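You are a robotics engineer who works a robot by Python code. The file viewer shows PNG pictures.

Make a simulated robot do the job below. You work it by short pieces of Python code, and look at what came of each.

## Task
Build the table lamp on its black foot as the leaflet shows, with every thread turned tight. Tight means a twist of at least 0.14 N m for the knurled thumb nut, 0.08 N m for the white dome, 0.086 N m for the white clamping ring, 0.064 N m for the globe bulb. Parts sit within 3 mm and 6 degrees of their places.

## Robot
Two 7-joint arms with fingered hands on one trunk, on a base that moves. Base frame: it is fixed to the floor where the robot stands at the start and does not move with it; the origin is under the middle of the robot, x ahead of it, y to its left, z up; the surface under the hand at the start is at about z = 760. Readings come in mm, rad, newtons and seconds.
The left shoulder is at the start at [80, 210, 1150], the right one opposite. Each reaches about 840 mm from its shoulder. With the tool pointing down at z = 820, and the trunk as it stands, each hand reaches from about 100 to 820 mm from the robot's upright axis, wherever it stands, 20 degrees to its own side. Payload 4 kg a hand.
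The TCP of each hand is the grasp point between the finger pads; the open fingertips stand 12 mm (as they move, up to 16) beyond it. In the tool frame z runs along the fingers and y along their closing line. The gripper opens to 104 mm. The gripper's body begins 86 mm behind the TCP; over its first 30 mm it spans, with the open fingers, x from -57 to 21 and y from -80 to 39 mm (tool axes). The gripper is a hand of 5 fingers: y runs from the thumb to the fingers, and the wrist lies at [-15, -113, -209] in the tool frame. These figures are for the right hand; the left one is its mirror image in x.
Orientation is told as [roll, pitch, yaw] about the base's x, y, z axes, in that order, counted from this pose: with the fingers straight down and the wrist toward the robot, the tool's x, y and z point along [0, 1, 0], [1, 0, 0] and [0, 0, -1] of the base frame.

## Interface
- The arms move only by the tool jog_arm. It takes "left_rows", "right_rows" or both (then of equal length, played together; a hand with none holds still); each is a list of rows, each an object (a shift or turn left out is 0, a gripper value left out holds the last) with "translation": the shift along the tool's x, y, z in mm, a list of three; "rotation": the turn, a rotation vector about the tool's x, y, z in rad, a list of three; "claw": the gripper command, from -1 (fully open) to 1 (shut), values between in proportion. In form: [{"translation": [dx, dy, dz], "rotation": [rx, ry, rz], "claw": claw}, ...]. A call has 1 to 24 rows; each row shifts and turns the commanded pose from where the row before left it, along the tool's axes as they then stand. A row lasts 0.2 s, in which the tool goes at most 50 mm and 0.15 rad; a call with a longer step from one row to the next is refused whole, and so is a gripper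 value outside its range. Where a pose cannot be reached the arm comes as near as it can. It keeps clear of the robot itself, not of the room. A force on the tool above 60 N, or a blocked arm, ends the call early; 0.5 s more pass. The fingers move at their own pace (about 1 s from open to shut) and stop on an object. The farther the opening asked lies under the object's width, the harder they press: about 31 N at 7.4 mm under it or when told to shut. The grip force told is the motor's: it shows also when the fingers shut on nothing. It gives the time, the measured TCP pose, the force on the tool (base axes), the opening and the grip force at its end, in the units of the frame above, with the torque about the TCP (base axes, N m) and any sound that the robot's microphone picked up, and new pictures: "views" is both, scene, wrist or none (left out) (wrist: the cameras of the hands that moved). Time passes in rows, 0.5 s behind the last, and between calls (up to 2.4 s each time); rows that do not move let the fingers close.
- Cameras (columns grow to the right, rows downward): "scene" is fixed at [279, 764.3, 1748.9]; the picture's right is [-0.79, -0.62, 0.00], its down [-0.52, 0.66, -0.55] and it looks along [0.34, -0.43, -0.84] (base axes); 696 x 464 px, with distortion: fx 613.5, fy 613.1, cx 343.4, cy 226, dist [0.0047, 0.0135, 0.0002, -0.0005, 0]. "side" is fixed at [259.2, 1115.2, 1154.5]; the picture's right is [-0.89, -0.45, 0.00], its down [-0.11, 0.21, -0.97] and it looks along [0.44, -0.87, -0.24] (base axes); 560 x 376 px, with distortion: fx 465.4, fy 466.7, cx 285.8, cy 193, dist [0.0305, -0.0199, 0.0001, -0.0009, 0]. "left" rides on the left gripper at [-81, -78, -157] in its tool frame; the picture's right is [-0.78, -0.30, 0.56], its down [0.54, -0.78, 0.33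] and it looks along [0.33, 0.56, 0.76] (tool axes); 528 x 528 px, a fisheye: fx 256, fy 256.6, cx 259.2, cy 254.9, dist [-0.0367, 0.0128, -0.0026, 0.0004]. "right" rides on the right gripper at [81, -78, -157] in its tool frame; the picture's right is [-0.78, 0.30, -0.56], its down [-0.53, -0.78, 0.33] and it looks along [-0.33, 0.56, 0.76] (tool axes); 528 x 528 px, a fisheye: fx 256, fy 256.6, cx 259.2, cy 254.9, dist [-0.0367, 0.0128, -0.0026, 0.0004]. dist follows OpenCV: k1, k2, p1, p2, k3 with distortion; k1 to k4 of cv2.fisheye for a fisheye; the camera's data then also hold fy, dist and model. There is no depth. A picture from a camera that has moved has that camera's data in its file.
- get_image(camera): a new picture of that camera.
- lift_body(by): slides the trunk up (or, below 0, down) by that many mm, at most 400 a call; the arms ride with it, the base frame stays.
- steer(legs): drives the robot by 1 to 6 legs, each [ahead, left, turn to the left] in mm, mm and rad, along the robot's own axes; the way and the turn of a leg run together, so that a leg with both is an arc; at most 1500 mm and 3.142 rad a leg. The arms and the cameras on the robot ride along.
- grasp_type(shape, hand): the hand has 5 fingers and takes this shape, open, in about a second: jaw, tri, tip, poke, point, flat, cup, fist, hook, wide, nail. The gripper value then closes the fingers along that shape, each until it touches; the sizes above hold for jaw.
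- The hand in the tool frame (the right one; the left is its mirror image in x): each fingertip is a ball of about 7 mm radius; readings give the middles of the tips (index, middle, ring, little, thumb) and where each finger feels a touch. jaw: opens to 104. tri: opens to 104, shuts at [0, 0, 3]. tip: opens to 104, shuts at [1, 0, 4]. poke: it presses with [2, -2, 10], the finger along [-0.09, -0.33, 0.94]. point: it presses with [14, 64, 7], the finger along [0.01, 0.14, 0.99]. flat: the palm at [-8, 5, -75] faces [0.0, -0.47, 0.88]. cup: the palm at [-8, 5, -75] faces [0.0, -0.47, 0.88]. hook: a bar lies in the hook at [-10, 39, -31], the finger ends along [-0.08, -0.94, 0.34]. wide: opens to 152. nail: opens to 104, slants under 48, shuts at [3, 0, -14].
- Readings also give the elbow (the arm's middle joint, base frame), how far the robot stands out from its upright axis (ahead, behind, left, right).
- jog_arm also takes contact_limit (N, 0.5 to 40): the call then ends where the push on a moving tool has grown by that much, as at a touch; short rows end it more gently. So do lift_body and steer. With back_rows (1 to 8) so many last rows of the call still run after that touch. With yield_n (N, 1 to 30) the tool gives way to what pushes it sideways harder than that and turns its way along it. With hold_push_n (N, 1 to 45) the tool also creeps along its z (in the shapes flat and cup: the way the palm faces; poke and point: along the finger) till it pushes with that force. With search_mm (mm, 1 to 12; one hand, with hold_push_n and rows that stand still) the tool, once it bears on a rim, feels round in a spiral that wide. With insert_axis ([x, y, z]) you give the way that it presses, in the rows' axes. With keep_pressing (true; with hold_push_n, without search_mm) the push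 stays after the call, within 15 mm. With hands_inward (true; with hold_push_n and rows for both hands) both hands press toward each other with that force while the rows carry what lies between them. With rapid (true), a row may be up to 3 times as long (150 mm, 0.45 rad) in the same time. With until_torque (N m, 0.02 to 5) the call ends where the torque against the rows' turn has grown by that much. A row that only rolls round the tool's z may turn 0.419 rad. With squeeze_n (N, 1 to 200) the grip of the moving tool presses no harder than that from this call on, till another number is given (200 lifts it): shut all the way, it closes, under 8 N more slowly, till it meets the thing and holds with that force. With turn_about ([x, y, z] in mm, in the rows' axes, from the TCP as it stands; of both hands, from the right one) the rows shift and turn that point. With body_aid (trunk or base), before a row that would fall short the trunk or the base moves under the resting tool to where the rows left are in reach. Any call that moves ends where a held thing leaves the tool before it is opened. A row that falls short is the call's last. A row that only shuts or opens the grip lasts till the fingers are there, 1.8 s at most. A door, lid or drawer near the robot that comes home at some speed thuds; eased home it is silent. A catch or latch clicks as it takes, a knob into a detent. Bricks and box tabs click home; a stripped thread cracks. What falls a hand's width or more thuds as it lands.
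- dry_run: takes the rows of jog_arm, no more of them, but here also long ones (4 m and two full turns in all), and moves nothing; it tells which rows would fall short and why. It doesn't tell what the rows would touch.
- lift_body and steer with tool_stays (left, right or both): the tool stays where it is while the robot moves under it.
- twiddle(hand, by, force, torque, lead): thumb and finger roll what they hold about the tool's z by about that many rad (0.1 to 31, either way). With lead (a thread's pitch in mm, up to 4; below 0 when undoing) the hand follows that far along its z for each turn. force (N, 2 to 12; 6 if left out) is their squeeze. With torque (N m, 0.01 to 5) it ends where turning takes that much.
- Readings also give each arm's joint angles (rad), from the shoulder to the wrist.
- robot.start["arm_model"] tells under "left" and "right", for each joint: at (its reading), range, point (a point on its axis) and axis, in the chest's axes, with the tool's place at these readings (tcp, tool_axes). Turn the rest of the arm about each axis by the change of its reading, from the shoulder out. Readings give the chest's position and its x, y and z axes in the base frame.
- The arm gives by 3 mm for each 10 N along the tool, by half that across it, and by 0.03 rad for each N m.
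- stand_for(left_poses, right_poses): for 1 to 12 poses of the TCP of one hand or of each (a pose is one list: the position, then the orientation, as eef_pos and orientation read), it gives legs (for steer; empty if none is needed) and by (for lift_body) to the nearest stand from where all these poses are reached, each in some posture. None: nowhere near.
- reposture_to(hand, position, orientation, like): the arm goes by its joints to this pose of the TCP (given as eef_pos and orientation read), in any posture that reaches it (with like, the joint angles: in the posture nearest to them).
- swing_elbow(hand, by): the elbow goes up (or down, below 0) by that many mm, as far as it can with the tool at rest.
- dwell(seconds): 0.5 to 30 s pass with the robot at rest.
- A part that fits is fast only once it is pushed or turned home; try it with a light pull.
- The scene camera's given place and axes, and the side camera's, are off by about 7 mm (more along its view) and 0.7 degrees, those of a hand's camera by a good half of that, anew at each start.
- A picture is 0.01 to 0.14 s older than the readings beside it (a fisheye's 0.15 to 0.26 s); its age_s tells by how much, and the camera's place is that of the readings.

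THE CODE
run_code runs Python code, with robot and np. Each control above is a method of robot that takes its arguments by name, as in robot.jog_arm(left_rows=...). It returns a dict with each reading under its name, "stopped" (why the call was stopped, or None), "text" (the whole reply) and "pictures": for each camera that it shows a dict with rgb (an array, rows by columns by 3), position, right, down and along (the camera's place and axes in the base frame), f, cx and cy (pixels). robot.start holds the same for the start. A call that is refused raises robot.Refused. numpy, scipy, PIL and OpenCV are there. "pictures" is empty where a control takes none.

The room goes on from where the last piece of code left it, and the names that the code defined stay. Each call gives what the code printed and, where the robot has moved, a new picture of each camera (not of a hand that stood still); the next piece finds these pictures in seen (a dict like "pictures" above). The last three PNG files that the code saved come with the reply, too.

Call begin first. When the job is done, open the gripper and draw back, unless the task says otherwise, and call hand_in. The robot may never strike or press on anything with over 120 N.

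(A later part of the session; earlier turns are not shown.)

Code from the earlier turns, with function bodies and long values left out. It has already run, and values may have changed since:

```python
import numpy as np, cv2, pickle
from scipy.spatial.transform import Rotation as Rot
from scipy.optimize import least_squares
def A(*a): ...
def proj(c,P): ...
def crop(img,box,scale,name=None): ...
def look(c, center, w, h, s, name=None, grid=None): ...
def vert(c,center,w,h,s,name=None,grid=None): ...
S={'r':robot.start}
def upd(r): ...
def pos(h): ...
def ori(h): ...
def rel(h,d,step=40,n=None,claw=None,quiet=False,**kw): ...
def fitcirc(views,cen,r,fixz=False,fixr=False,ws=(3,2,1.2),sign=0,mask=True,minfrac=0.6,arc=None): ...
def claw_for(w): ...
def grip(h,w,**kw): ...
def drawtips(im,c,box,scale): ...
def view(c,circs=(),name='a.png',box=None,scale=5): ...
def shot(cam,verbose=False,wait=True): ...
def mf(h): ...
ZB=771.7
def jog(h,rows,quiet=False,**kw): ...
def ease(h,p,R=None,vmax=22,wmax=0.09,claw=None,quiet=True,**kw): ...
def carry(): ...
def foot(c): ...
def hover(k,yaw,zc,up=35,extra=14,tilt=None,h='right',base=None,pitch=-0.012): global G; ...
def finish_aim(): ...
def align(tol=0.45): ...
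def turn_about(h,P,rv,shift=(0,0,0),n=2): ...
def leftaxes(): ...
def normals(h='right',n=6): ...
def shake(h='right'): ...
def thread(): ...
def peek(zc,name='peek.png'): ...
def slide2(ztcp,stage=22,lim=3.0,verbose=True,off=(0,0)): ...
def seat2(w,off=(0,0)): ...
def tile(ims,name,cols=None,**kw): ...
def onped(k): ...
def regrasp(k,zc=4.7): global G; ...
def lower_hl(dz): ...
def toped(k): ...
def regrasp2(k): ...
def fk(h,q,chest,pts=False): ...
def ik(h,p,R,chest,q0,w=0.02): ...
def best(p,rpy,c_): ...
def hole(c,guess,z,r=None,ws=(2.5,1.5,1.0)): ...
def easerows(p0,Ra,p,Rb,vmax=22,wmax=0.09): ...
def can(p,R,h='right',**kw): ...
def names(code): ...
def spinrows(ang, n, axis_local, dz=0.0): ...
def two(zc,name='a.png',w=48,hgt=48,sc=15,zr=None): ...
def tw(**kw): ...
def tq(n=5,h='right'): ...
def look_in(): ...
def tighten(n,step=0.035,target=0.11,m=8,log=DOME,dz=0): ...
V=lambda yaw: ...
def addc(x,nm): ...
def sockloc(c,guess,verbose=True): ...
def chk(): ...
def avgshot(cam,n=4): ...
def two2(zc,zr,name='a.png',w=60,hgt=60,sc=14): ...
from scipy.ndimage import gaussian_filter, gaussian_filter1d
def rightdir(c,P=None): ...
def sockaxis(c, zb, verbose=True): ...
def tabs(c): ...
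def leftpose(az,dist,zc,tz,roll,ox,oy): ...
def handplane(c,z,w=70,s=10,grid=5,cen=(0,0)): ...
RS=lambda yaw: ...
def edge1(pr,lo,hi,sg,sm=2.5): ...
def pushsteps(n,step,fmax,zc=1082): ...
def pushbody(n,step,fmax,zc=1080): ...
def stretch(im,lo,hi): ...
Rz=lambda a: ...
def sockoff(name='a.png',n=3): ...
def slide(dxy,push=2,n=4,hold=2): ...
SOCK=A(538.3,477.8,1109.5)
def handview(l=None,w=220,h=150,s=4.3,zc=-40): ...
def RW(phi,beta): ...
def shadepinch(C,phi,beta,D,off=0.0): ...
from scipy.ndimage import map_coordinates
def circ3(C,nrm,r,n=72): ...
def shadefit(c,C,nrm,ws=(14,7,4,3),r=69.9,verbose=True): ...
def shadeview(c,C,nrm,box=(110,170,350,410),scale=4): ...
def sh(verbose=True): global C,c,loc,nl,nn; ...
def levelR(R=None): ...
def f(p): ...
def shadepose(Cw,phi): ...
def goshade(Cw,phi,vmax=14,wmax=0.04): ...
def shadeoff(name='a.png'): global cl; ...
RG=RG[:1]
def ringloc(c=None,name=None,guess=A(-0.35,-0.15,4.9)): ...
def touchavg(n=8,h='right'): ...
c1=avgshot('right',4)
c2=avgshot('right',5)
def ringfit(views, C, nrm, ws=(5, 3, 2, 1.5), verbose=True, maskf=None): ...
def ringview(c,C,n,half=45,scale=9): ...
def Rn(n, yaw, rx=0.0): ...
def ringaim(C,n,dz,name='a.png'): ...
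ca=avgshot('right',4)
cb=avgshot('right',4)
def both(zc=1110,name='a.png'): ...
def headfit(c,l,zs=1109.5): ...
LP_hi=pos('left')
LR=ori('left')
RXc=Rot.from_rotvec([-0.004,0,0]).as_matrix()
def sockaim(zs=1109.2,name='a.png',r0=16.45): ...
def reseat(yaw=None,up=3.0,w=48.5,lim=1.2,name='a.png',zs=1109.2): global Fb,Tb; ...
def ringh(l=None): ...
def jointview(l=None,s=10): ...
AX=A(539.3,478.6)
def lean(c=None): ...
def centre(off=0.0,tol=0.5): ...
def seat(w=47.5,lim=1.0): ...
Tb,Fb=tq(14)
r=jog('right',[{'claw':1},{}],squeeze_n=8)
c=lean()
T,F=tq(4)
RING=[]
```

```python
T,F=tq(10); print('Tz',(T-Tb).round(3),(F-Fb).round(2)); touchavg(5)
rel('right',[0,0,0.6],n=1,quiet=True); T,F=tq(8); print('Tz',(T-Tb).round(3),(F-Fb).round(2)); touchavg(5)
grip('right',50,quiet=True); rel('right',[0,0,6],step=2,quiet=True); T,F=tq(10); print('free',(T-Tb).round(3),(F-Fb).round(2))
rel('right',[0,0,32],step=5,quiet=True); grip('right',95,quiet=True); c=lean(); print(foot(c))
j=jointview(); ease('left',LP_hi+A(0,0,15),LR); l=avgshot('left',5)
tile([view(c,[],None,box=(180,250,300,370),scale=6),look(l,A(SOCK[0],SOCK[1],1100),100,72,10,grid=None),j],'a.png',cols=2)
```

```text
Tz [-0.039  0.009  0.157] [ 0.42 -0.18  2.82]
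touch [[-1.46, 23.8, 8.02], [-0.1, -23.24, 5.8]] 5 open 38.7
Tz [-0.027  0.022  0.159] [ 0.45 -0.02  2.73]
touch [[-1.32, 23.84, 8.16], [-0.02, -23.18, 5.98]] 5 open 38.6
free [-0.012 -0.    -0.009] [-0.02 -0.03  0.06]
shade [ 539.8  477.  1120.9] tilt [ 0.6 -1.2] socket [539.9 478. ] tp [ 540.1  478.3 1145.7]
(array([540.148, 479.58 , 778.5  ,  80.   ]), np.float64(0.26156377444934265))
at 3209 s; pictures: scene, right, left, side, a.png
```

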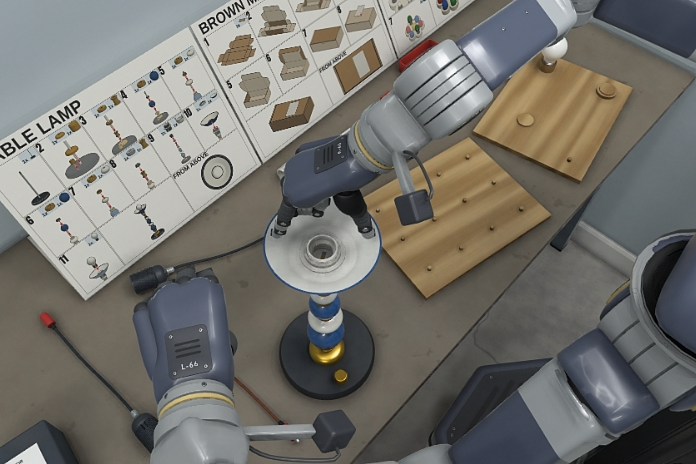

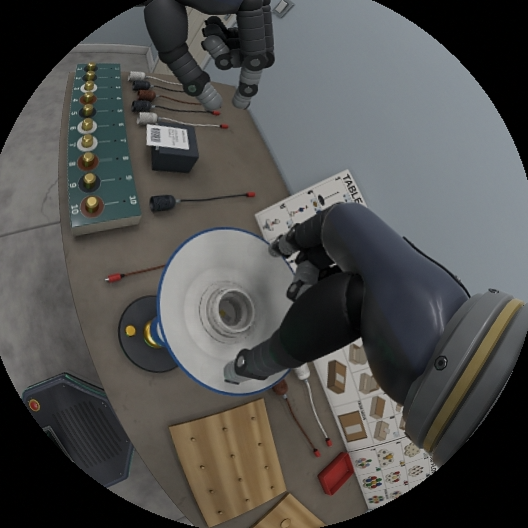

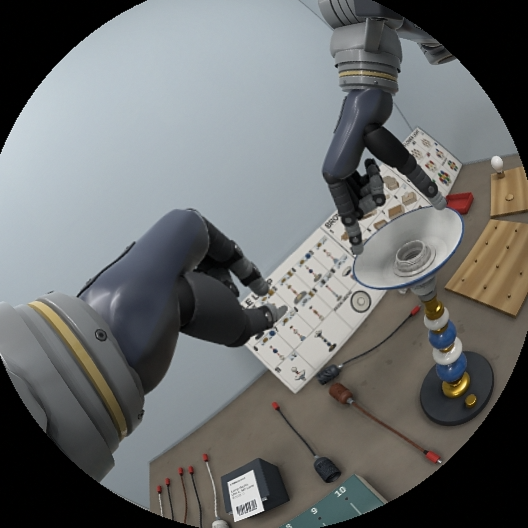

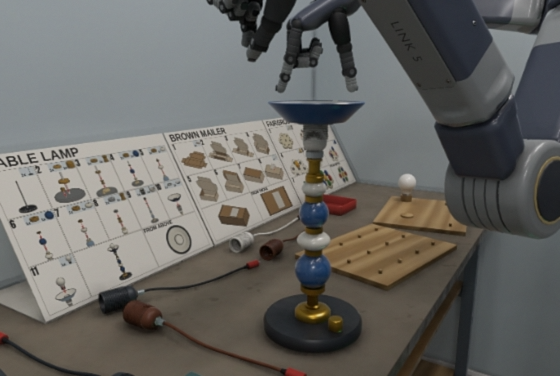

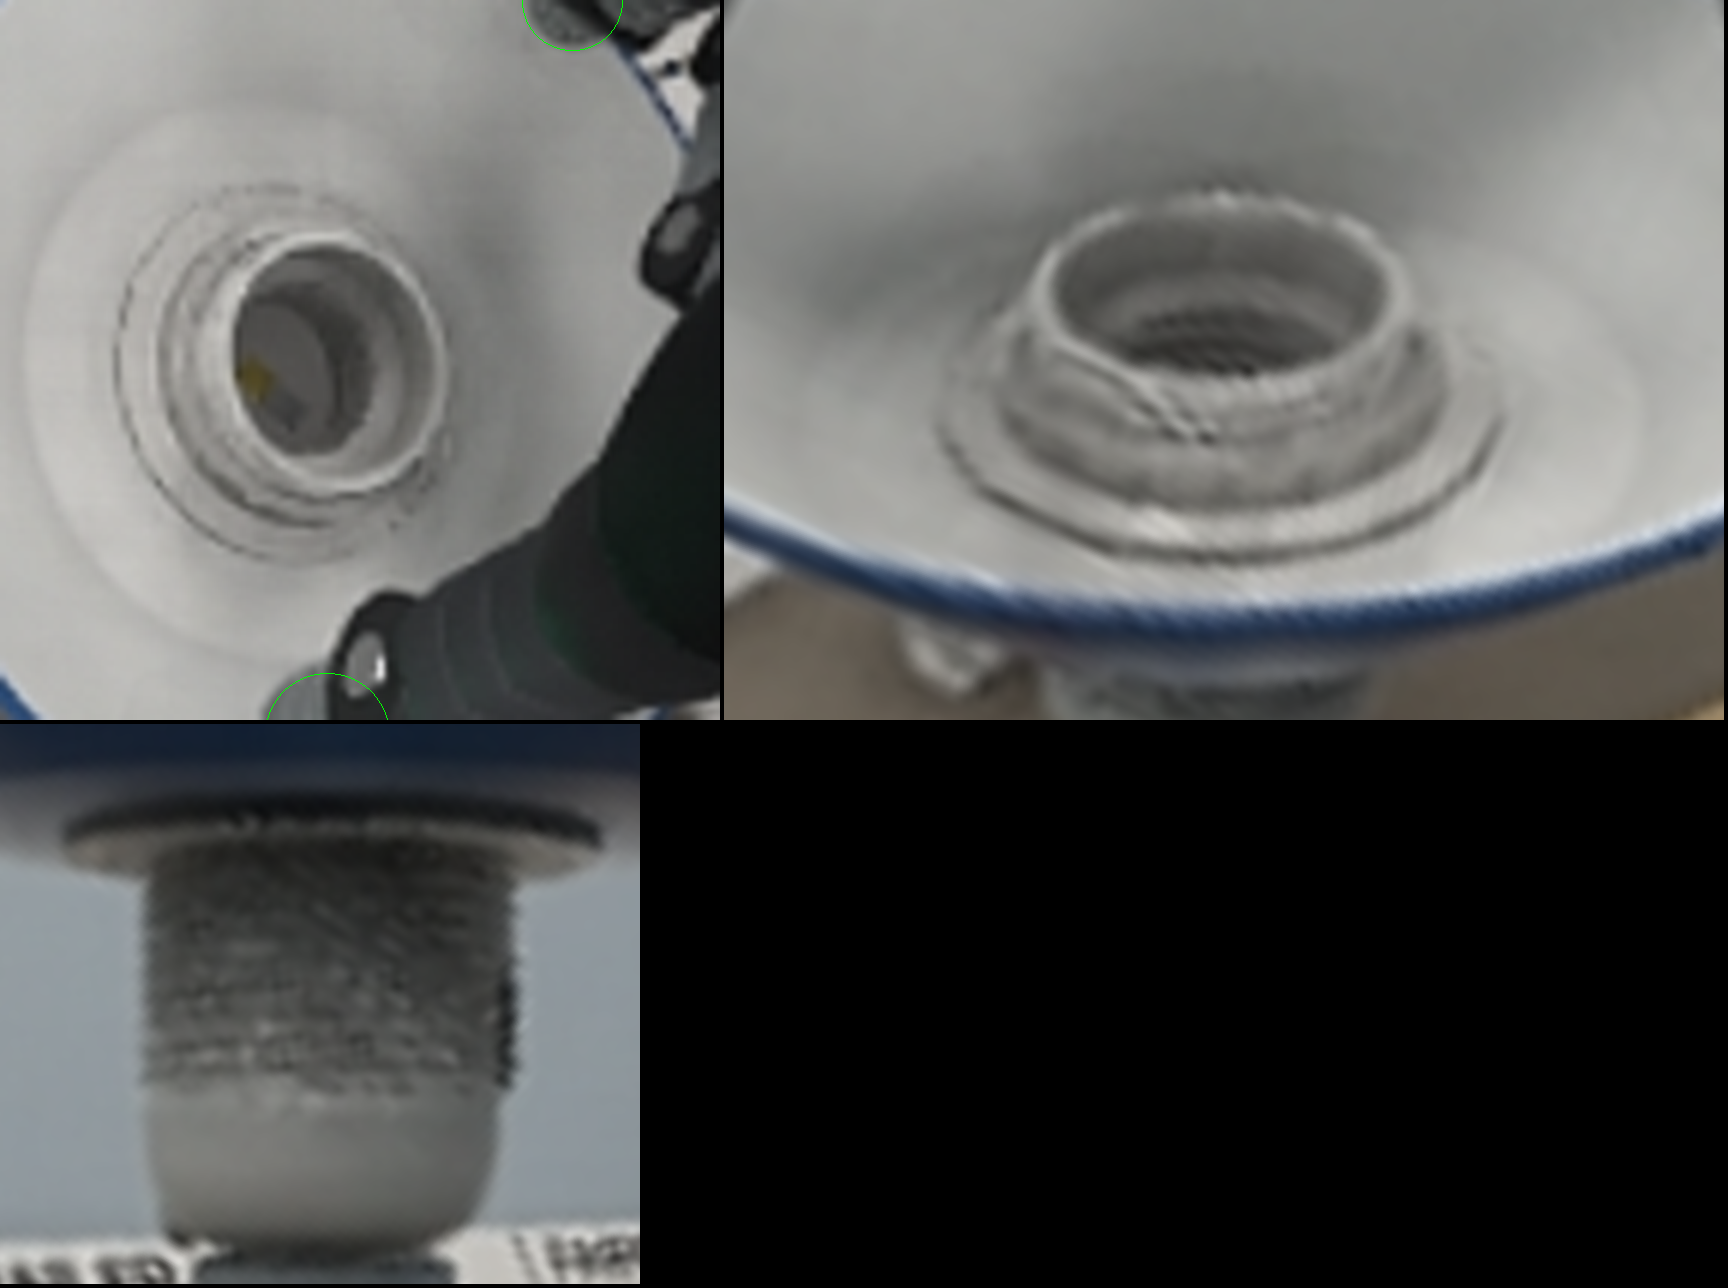

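```python
az=np.radians(119); un=A(np.cos(az),np.sin(az),0); SC=A(539.9,477.8,1109.0)
r=jog('right',[{'claw':1}],squeeze_n=7,quiet=True)
tg=SC+un*15.3; Rp=V(az-np.pi/2)@RXc
ease('right',[tg[0],tg[1],1128],Rp,vmax=10); Tb,Fb=tq(5)
c=shot('right'); P_=c['tips'][[0,4]]@c['tR'].T+c['tp']-SC; print(P_.round(1),np.linalg.norm(P_[:,:2],axis=1))
r=rel('right',[0,0,-10],step=0.8,contact_limit=1.5,quiet=True)
for f_ in (6,12,18):
    R=ori('right'); r=upd(robot.jog_arm(right_rows=[{'translation':(R.T@un*0.06).tolist()}]*4+[{}]*4,hold_push_n=f_)); h_=r.get('heard'); T,F=tq(2)
    print(f_,pos('right'),(F-Fb).round(1),r.get('right_touch'),r['stopped'],h_)
    if np.linalg.norm((F-Fb)[:2])>3.5: break
rel('right',[0,0,14],step=1.5,quiet=True); ease('right',[539.3,479,1148],V(0.75)@RXc,vmax=10); grip('right',95,quiet=True); c=lean(); print(foot(c))
```

```text
[[ 34.3  34.5  15.8]
 [-20.9   4.4  16.2]] [48.681 21.399]
right t 3221.4 pos [533.3, 490.2, 1121.4] rpy [-0.001, -0.011, 0.509] F [-0.4, -0.5, 0.1] T [-0.01, 0.0, -0.02] open 0.1 grip 7.4 stop stopped in row 12 (right hand): the force on the tool changed by as much as was asked; the commanded pose now lies on the row's line, as far along as the tool got
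    {"right joints allow a turn about the tool's z of": [1.047, -1.745], 'stopped in row 12 (right hand)': "the force on the tool changed by as much as was asked; the commanded pose now lies on the row's line, as far along as the tool got"}
6 [ 532.9  492.4 1123.5] [-2.6 -0.6  6.2] [None, None, None, None, [2.5, -9.8, 12.5]] None None
12 [ 530.8  492.7 1122. ] [-2.7 -0.4 11.4] [None, None, None, None, [1.1, -10.0, 10.7]] None None
18 [ 530.9  494.  1120.3] [-2.7 -0.3 17.1] [None, None, None, None, [0.5, -7.3, 10.8]] None None
shade [ 538.7  477.7 1119.9] tilt [ 0.  -0.4] socket [538.4 478.6] tp [ 537.3  477.4 1147.9]
(array([539.3  , 479.934, 778.5  ,  79.883]), np.float64(0.2927745504490531))
at 3236 s; pictures: scene, right, side
```

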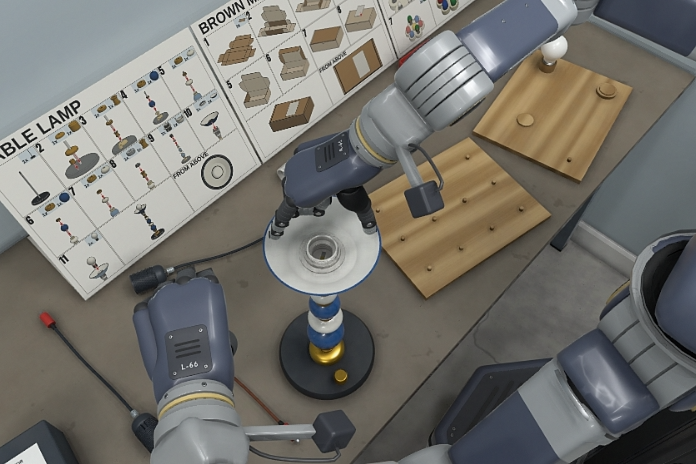

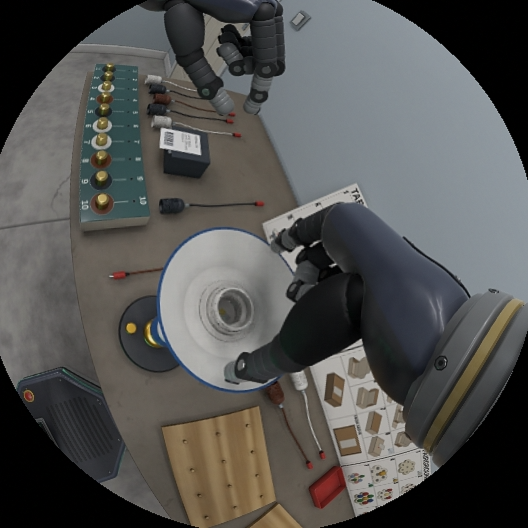

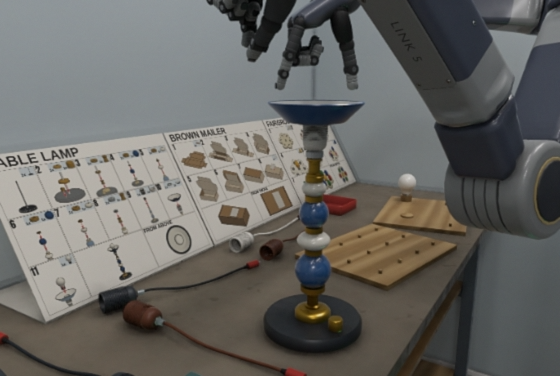

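```python
grip('right',75,quiet=True,squeeze_n=8)
ease('right',[545,470,1175],V(0.6),vmax=15); ease('right',[560,330,1175],V(0.1),vmax=28); ease('right',[580,60,1020],V(-0.3),vmax=36)
r=ease('right',[520,-250,900],V(-0.6),vmax=36); BU=[avgshot('right',4)]
r=ease('right',[478,-275,815],V(-0.6),vmax=22); BU.append(avgshot('right',5)); print(r['right_elbow'])
tile([look(k,A(581,-357,815),90,120,7.5,grid=10) for k in BU],'a.png')
```

```text
[127.5, -283.0, 1187.0]
at 3252 s; pictures: scene, right, side, a.png
```

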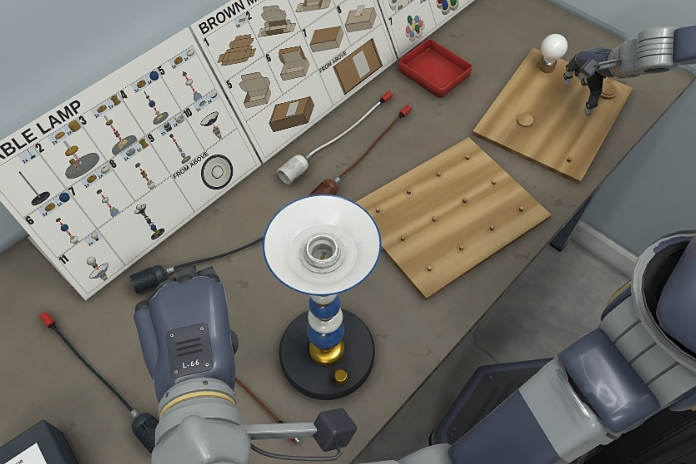

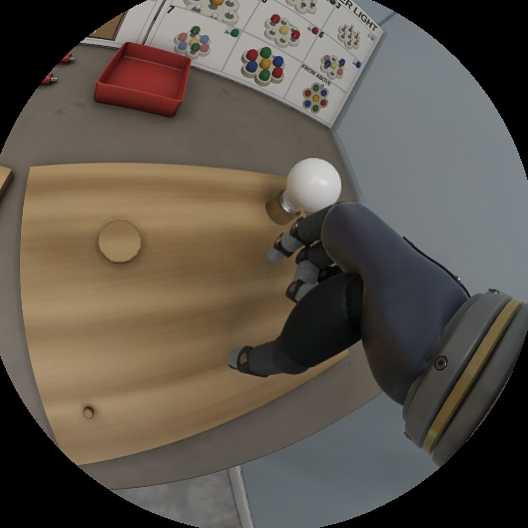

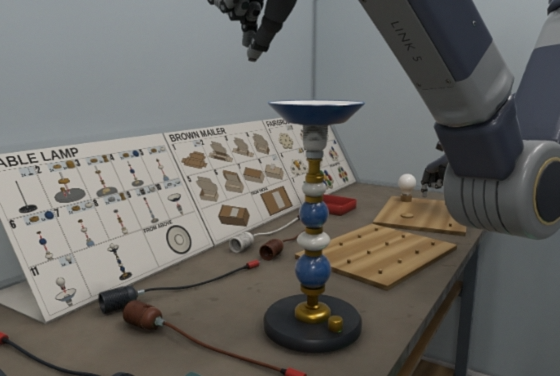

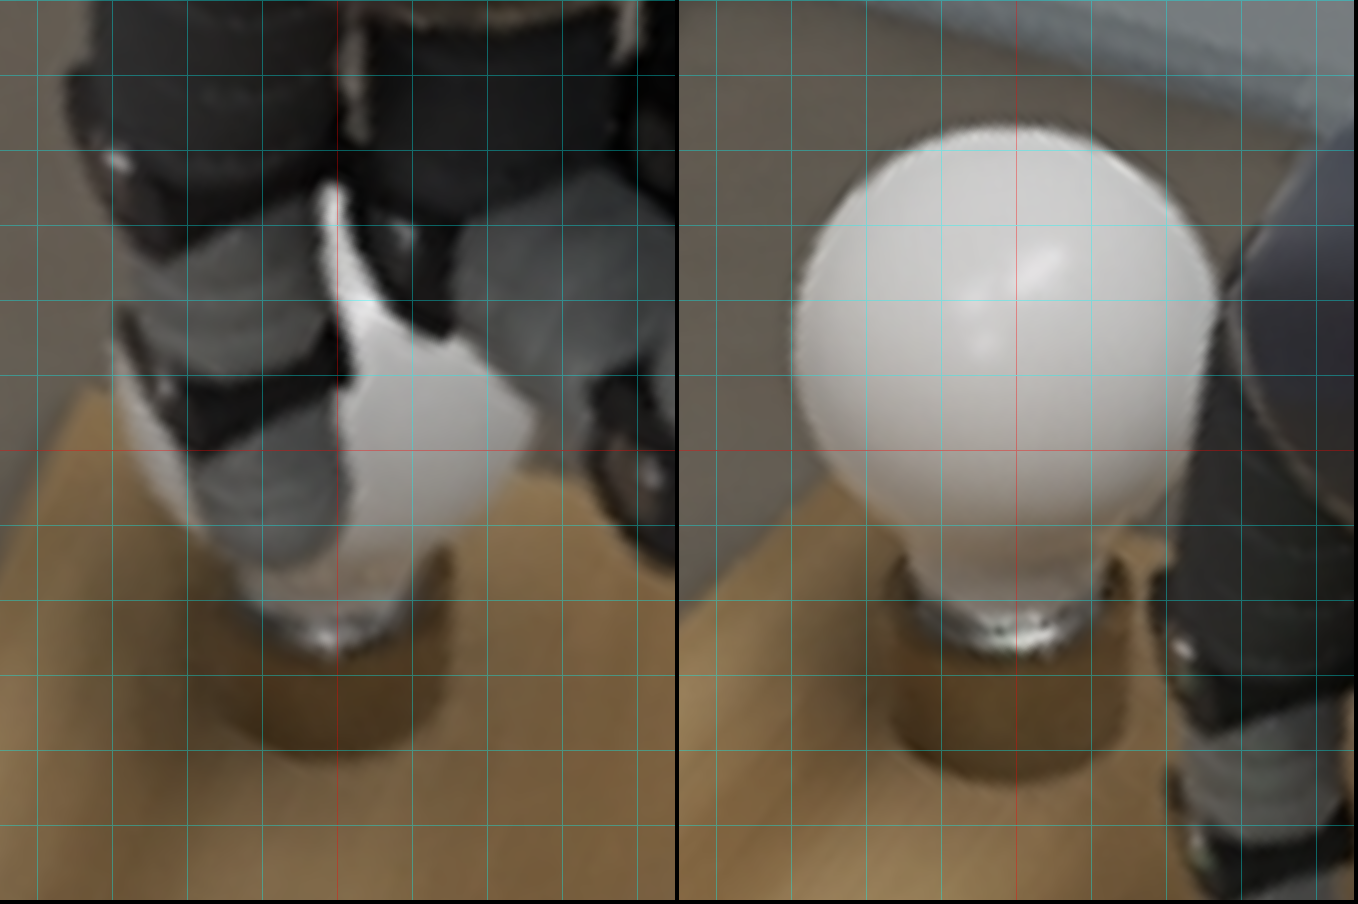

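```python
def silh(c,C,r,n=90):
    d=C-c['position']; D_=np.linalg.norm(d); d=d/D_; e1=np.cross(d,A(0,0,1.)); e1/=np.linalg.norm(e1); e2=np.cross(e1,d)
    t=np.linspace(0,2*np.pi,n,endpoint=False); rr=r*np.sqrt(1-(r/D_)**2)
    return C-d*r*r/D_+rr*(np.cos(t)[:,None]*e1+np.sin(t)[:,None]*e2),t
def sphfit(views,C,r,fixr=False,fixz=False,ws=(4,2.5,1.5),sign=-1,skip=0.9,verbose=True,thr=2.0):
    x=np.r_[C,r].astype(float); free=[0,1]+([] if fixz else [2])+([] if fixr else [3])
    for w in ws:
        D_=[]
        for c in views:
            im=gaussian_filter(c['rgb'].astype(float)[...,2],0.5); P,t=silh(c,x[:3],x[3]); U=proj(c,P)
            Tn=np.roll(U,-1,0)-np.roll(U,1,0); N=np.c_[Tn[:,1],-Tn[:,0]]; N/=np.linalg.norm(N,axis=1)[:,None]; N*=np.sign(((U-U.mean(0))*N).sum(1))[:,None]
            s=np.arange(-w,w+0.01,0.25); Q=U[:,None]+s[None,:,None]*N[:,None]; v=map_coordinates(im,[Q[...,1],Q[...,0]],order=1,mode='nearest')
            g=np.gradient(v,axis=1); g=np.abs(g) if sign==0 else g*sign; pk=g.max(1); ok=(pk>thr)&(g.argmax(1)>0)&(g.argmax(1)<len(s)-1)&(np.abs(t-1.5*np.pi)>skip)
            wv=np.maximum(g-0.7*pk[:,None],0); off=(wv@s)/np.maximum(wv.sum(1),1e-6); D_.append((c,U+off[:,None]*N,N,ok))
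        def f(p):
            y=x.copy(); y[free]=p; return np.concatenate([((proj(c,silh(c,y[:3],y[3])[0])-E)*N).sum(1)[ok] for c,E,N,ok in D_])
        o=least_squares(f,x[free],loss='cauchy',f_scale=0.3); x[free]=o.x
    if verbose: print('globe',x.round(2),'n',len(o.fun),'e',np.median(np.abs(o.fun)).round(2))
    return x
VW=[RG[0],RG[1],c1,c2,ca,cb,BU[1]]
xb=sphfit(VW,A(581,-357,832),29)
for v in VW: sphfit([v],xb[:3],xb[3],fixz=True)
xh,n,e=fitcirc(VW,[581,-357,ZB],17.5,fixz=True,mask=False,ws=(3,2,1.2),minfrac=0.25); print('cup base',xh,n,e)
tile([vert(v,A(xb[0],xb[1],815),80,110,7,grid=10) for v in (RG[0],RG[1],ca)],'a.png')
```

```text
globe [ 582.36 -356.67  831.41   27.5 ] n 434 e 0.26
globe [ 582.47 -356.36  831.41   27.48] n 64 e 0.1
globe [ 582.58 -357.5   831.41   27.59] n 64 e 0.09
globe [ 581.51 -356.02  831.41   27.43] n 64 e 0.12
globe [ 582.23 -355.87  831.41   27.49] n 64 e 0.11
globe [ 582.65 -356.86  831.41   27.56] n 60 e 0.09
globe [ 582.67 -357.02  831.41   27.62] n 61 e 0.12
globe [ 582.14 -356.56  831.41   27.55] n 57 e 0.12
cup base [ 581.909 -356.052  771.7     17.688] 7 0.38114757100580654
at 3252 s; pictures: a.png
```

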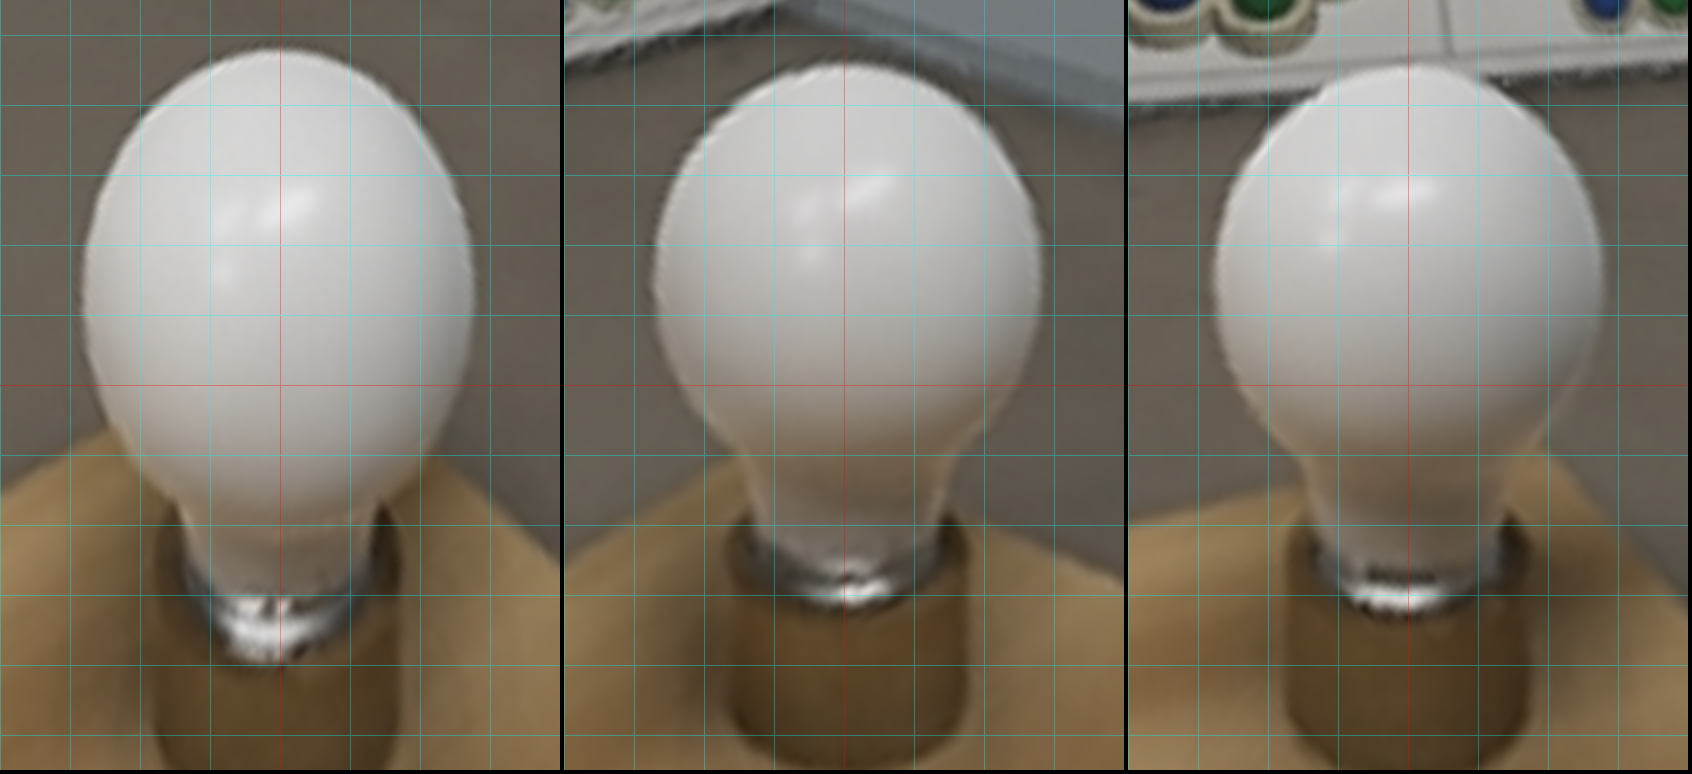

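```python
BC=A(582.3,-356.6,831.4); RB=27.5
RXb=Rot.from_rotvec([-0.010,0,0]).as_matrix()
rel('right',[0,0,85],step=15,quiet=True)
r=ease('right',[BC[0],BC[1],900],V(-0.4)@RXb,vmax=22,claw=claw_for(69)); print(r['right_elbow'],r['right_joint angles'])
r=ease('right',[BC[0],BC[1],868],V(-0.4)@RXb,vmax=10)
def bulbaim(zb=831.4,C0=None,name='a.png',loc=A(0,-1.0,2.0),sign=-1,fixz=True):
    c=avgshot('right',3); C0=BC if C0 is None else C0
    x=sphfit([c],A(C0[0],C0[1],zb),RB,fixr=not fixz,fixz=fixz,skip=0.0,sign=sign); d=x[:3]-(c['tp']+c['tR']@loc)
    print('tp',c['tp'].round(2),'to go',d.round(2),'local',(c['tR'].T@(x[:3]-c['tp'])).round(2))
    box=(180,235,330,385); im=crop(c,box,6); from PIL import ImageDraw; dr=ImageDraw.Draw(im)
    for u in (proj(c,silh(c,x[:3],x[3],48)[0])+0.5-A(box[0],box[1]))*6: dr.ellipse([u[0]-1.5,u[1]-1.5,u[0]+1.5,u[1]+1.5],fill=(255,0,0))
    drawtips(im,c,box,6); im.save(name); return d,c
d,c=bulbaim()
```

```text
[216.0, -296.3, 1270.2] [1.428, 1.539, -2.143, 1.264, 1.377, -0.389, 0.489]
globe [ 581.65 -356.24  831.4    27.56] n 89 e 0.11
tp [ 581.58 -356.18  867.49] to go [  0.96  -0.44 -34.07] local [-0.16 -0.51 36.09]
at 3258 s; pictures: scene, right, side, a.png
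```

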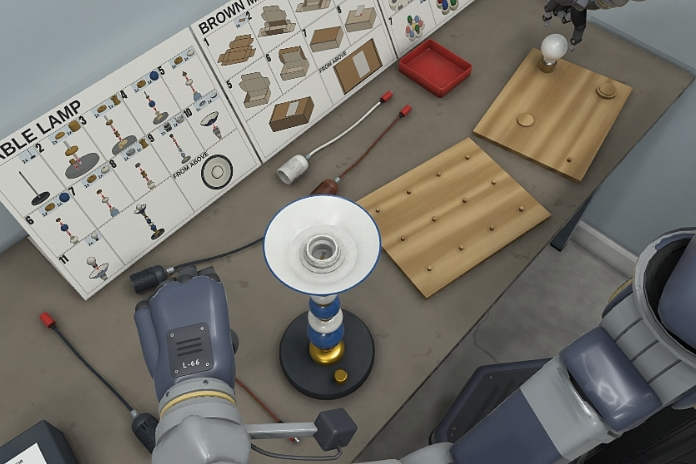

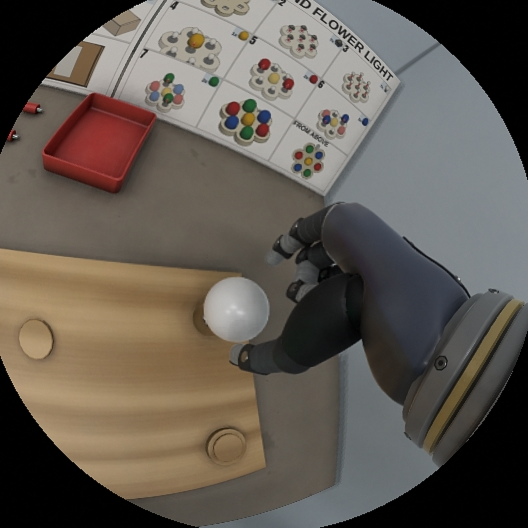

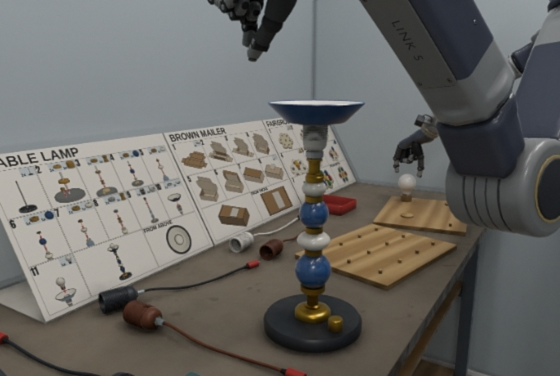

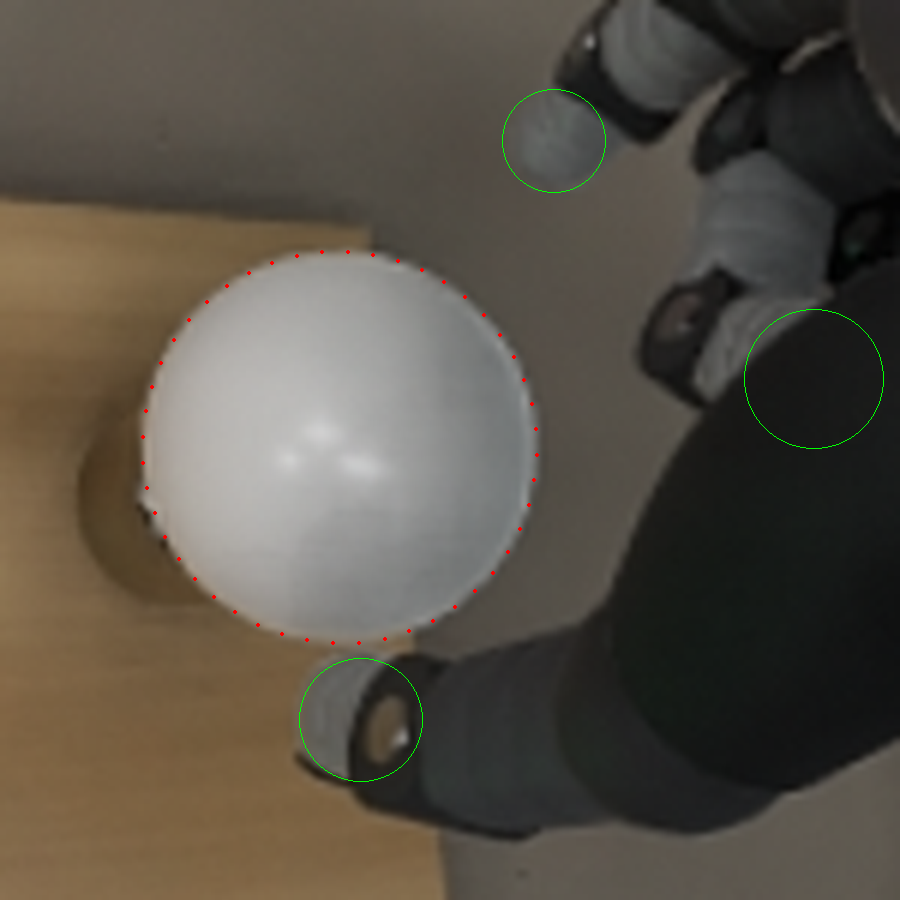

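```python
Tb,Fb=tq(4)
r=rel('right',[d[0]*0.7,d[1]*0.7,-26],step=3,contact_limit=2,quiet=True); d,c=bulbaim()
r=rel('right',[d[0]*0.8,d[1]*0.8,d[2]],step=1.2,contact_limit=1.5,quiet=True); d,c=bulbaim(); print(mf('right')-Fb,S['r'].get('right_touch'),c['tips'])
```

```text
globe [ 581.48 -356.74  831.4    27.64] n 84 e 0.15
tp [ 581.89 -355.26  841.43] to go [ 0.48 -1.86 -8.01] local [-1.56  0.04 10.02]
globe [ 581.81 -355.96  831.4    27.6 ] n 72 e 0.15
tp [ 582.14 -357.18  833.58] to go [ 0.55  0.83 -0.16] local [ 0.98 -0.82  2.17]
[-0.003 -0.593 -0.228] None [[ -0.2  41.1   4.6]
 [ -9.4  -4.4 -47.5]
 [-24.8  -8.  -54.6]
 [-36.1  -7.8 -62.4]
 [  0.2 -42.5   2.3]]
at 3266 s; pictures: scene, right, side, a.png
```

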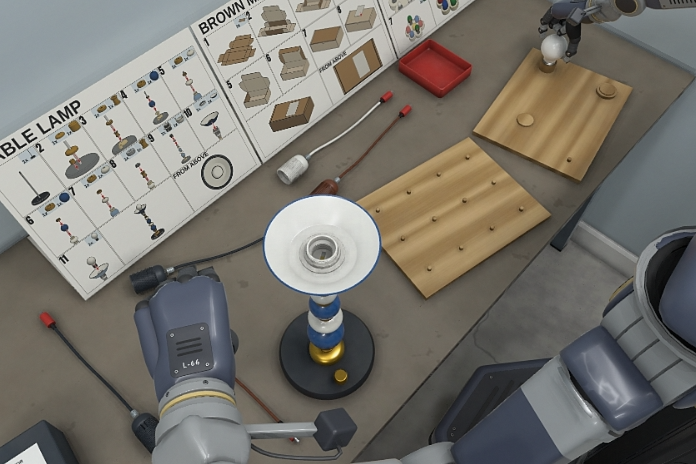

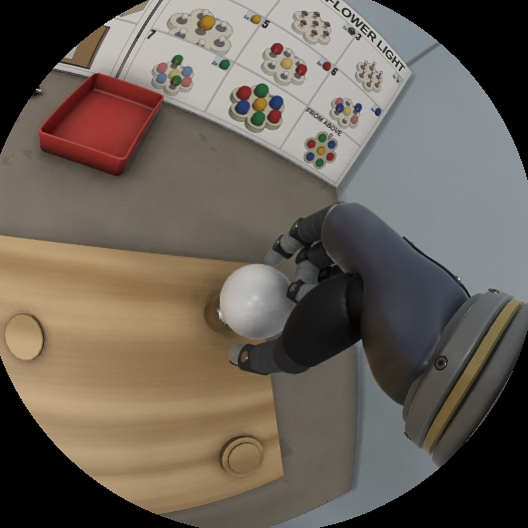

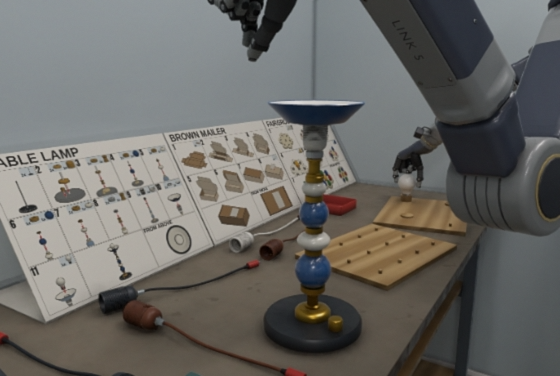

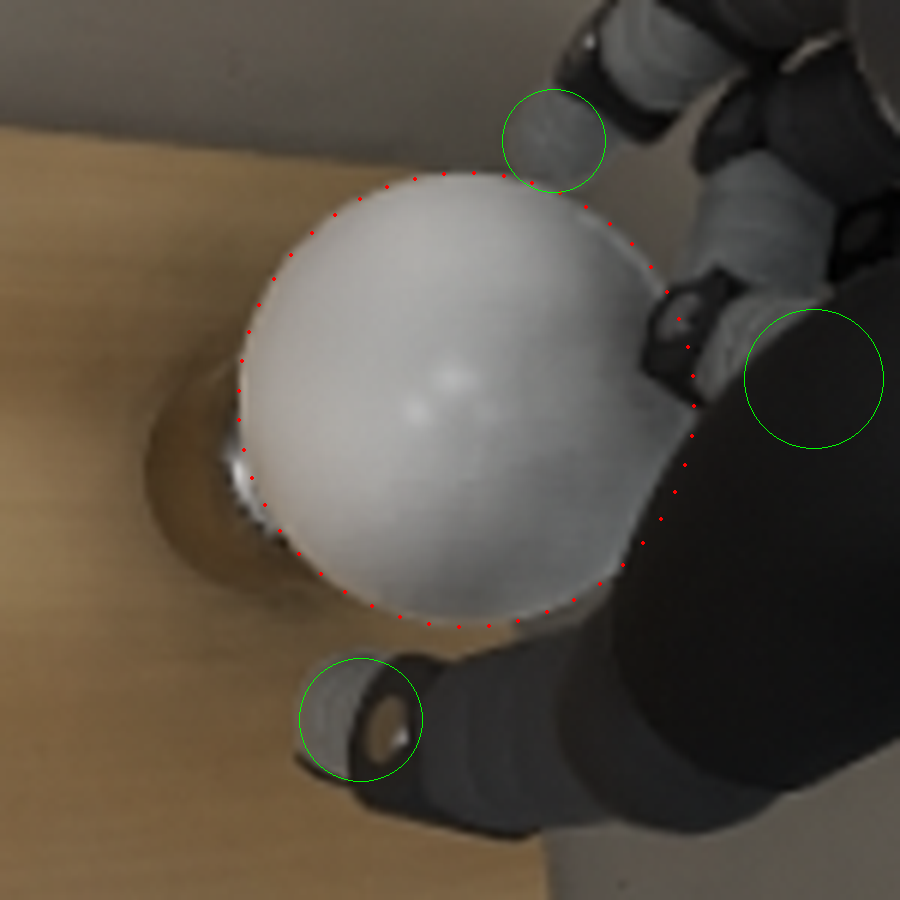

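```python
rel('right',ori('right')[:,0]*1.0,n=1,quiet=True); d,c=bulbaim()
r=jog('right',[{'claw':1},{}],squeeze_n=7); touchavg(4); d,c=bulbaim()
rel('right',[0,0,4],step=1,quiet=True); T,F=tq(6); print('weight',(F-Fb).round(2)); touchavg(4); d,ca_=bulbaim(zb=835.4)
upd(robot.dwell(seconds=25)); shake(); touchavg(6); d,cb_=bulbaim(zb=835.4)
```

```text
globe [ 581.59 -356.1   831.4    27.61] n 69 e 0.16
tp [ 582.36 -356.69  833.9 ] to go [ 0.12  0.21 -0.48] local [ 0.24 -0.97  2.48]
right t 3268.9 pos [582.6, -357.7, 833.0] rpy [0.002, -0.019, -0.401] F [-0.2, 0.4, -0.2] T [-0.02, 0.03, 0.04] open 47.4 grip 7.3 stop None
    {'left_mean force': [-0.13, 0.03, 0.0], 'right_mean force': [0.07, -0.01, 0.06], 'right_touch': [[0.7, 25.6, 4.1], None, None, None, [-0.1, -29.4, 3.2]], "right joints allow a turn about the tool's z of": [0.0, 0.0]}
touch [[1.1, 24.92, 3.85], [0.1, -28.95, 2.82]] 4 open 47.4
globe [ 581.73 -356.07  831.4    27.61] n 59 e 0.17
tp [ 582.33 -356.78  833.72] to go [ 0.29  0.33 -0.3 ] local [ 0.42 -0.87  2.31]
weight [-0.19 -0.12 -0.12]
touch [[0.88, 24.78, 3.82], [-0.28, -28.92, 3.0]] 4 open 47.6
globe [ 582.26 -354.89  835.4    26.75] n 63 e 0.35
tp [ 582.01 -356.31  837.35] to go [1.14 1.03 0.07] local [ 1.39 -0.35  1.95]
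touch [[1.05, 24.92, 3.98], [0.6, -28.43, 3.03]] 6 open 47.93
globe [ 582.31 -355.43  835.4    27.67] n 59 e 0.14
tp [ 582.63 -356.26  837.6 ] to go [ 0.57  0.44 -0.18] local [ 0.62 -0.65  2.19]
at 3308 s; pictures: scene, right, side, a.png
```

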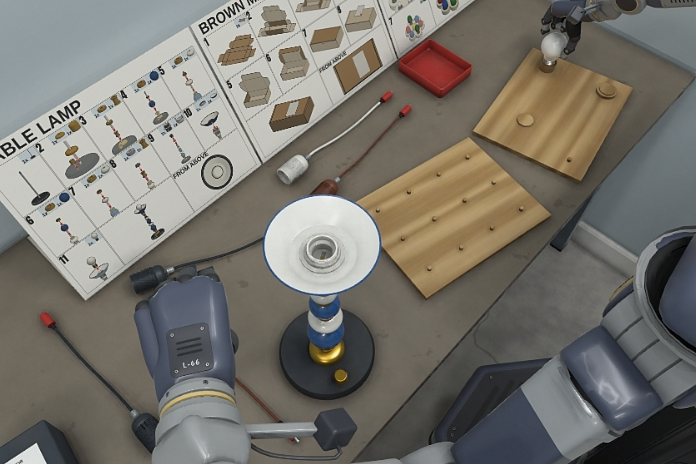

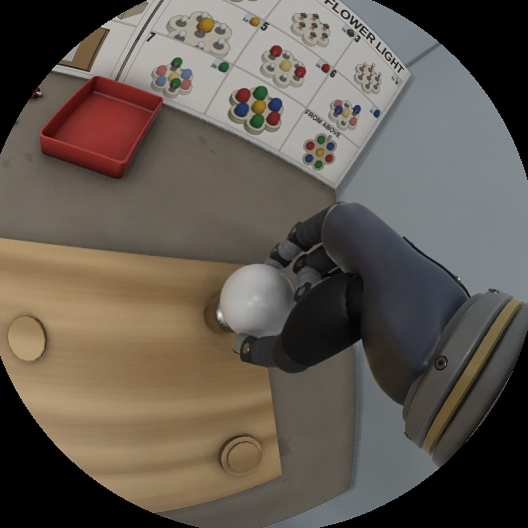

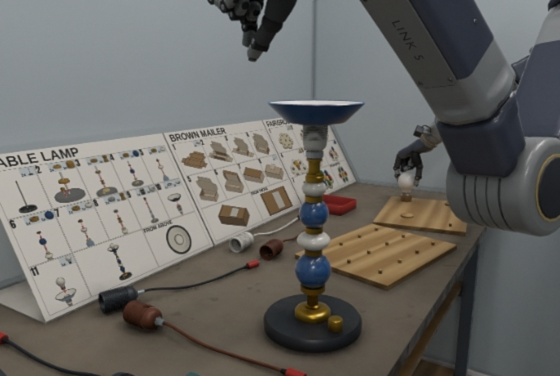

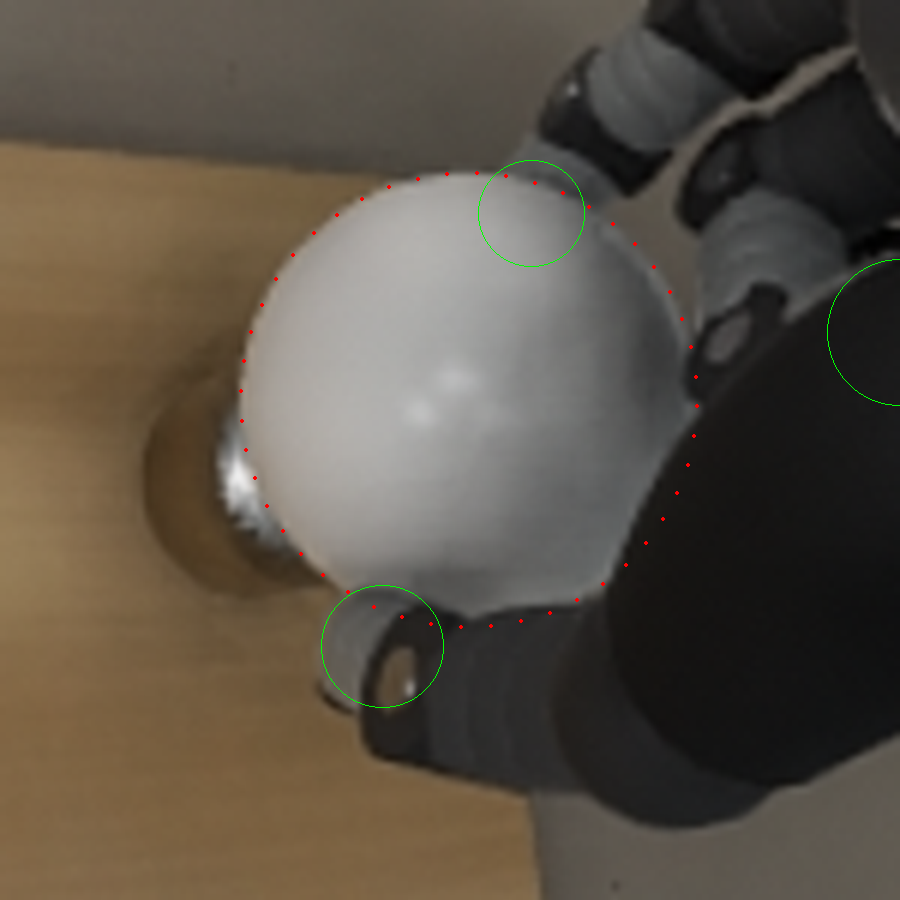

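```python
r=rel('right',[0,0,26],step=2.5,contact_limit=2.5,quiet=True); print(pos('right'),r.get('right_touch'))
rel('right',[0,0,14],step=4,quiet=True); touchavg(3)
for p_,y_ in (([570,-150,875],-0.3),([590,90,880],0.1),([560,290,915],0.6)):
    r=ease('right',p_,V(y_)@RXb,vmax=20,wmax=0.06); chk(); print(r.get('right_touch'),r['right_elbow'])
touchavg(4)
print(can([560,295,1215],V(0.7)@RXb))
print(robot.stand_for(right_poses=[[539.3,478.6,1210,0,0,0.75],[539.3,478.6,1150,0,0,1.9],[539.3,478.6,1150,0,0,-0.4]])['text'][:300])
```

```text
[ 581.3 -357.   864.7] [[0.3, 25.7, 3.9], None, None, None, [-1.4, -28.0, 3.3]]
touch [[0.73, 25.33, 3.77], [-0.07, -27.93, 2.73]] 3 open 47.4
[ 571.  -148.2  875.6] [0.002, -0.008, -0.298] open 47.4 7.0
[[1.3, 24.4, 4.1], None, None, None, [-0.1, -27.8, 2.7]] [211.4, -284.0, 1178.2]
[587.   90.7 877.6] [0.002, -0.016, 0.099] open 46.3 7.1
[[0.7, 25.2, 3.2], None, None, None, [-0.7, -27.9, 2.9]] [350.5, -209.4, 1126.3]
[561.4 291.1 915.5] [-0.006, -0.011, 0.6] open 46.3 7.4
[[1.0, 24.9, 4.4], None, None, None, [0.0, -27.7, 3.9]] [445.9, -84.6, 1145.4]
touch [[1.0, 24.75, 4.05], [0.22, -27.95, 3.05]] 4 open 46.3
every row is in reach
legs: [[0.0, 150.0, 0.0]]
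by: 0.0
at 3328 s; pictures: scene, right, side
```

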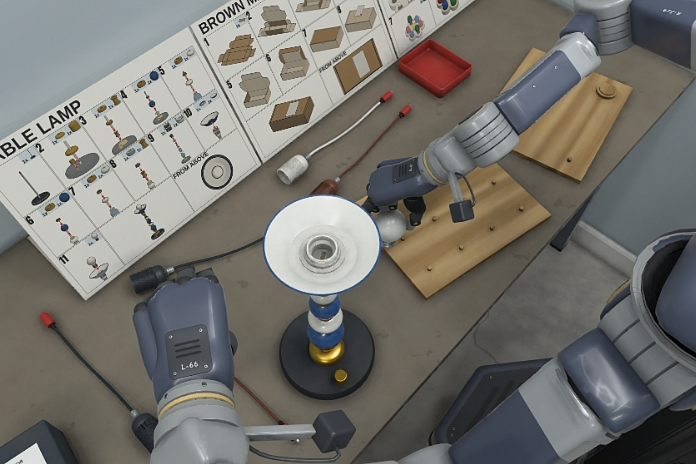

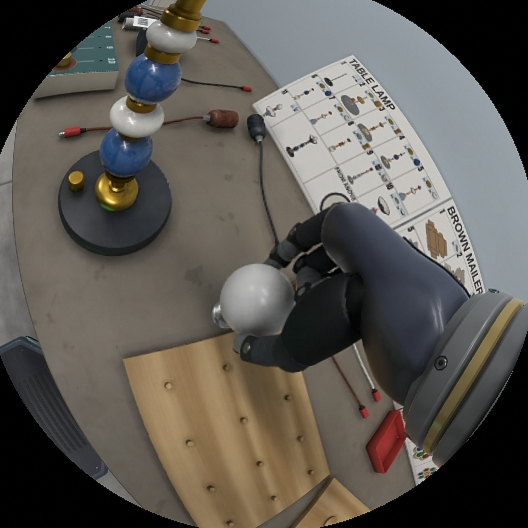

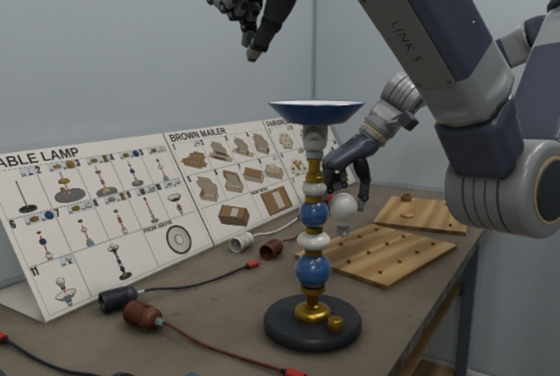

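```python
ease('left',LP_hi+A(0,0,-50),LR)
r=ease('right',[560,295,1208],V(0.7)@RXb,vmax=20); chk(); print(r.get('right_touch'))
r=ease('right',[539.3,478.8,1205],V(0.75)@RXb,vmax=16); chk(); print(r.get('right_touch'),r['right_elbow'],r['right_joint angles'])
r=ease('right',[539.3,478.8,1186],V(0.75)@RXb,vmax=8); chk()
def both2(zc=1140,name='a.png',h=110):
    c=avgshot('right',3); l=avgshot('left',4); print('tp',c['tp'].round(2),'rp',pos('right'))
    tile([crop(c,(165,225,335,395),5),vert(l,A(AX[0],AX[1],zc),100,h,8,grid=10)],name); return c,l
c,l=both2(1150,h=130)
```

```text
[ 560.4  292.7 1207.5] [0.0, -0.018, 0.703] open 46.0 6.8
[[0.6, 25.5, 4.3], None, None, None, [-0.1, -27.6, 3.4]]
[ 538.6  478.7 1204.9] [0.001, -0.016, 0.745] open 47.4 7.3
[[0.5, 24.5, 4.5], None, None, None, [-0.2, -27.7, 2.4]] [465.3, 98.5, 1314.3] [-0.393, 1.766, -1.299, 1.084, 1.169, -1.407, 0.737]
[ 540.8  478.  1187. ] [0.002, -0.016, 0.742] open 47.4 6.9
tp [ 540.25  476.94 1186.97] rp [ 540.8  478.  1187.1]
at 3341 s; pictures: scene, right, left, side, a.png
```

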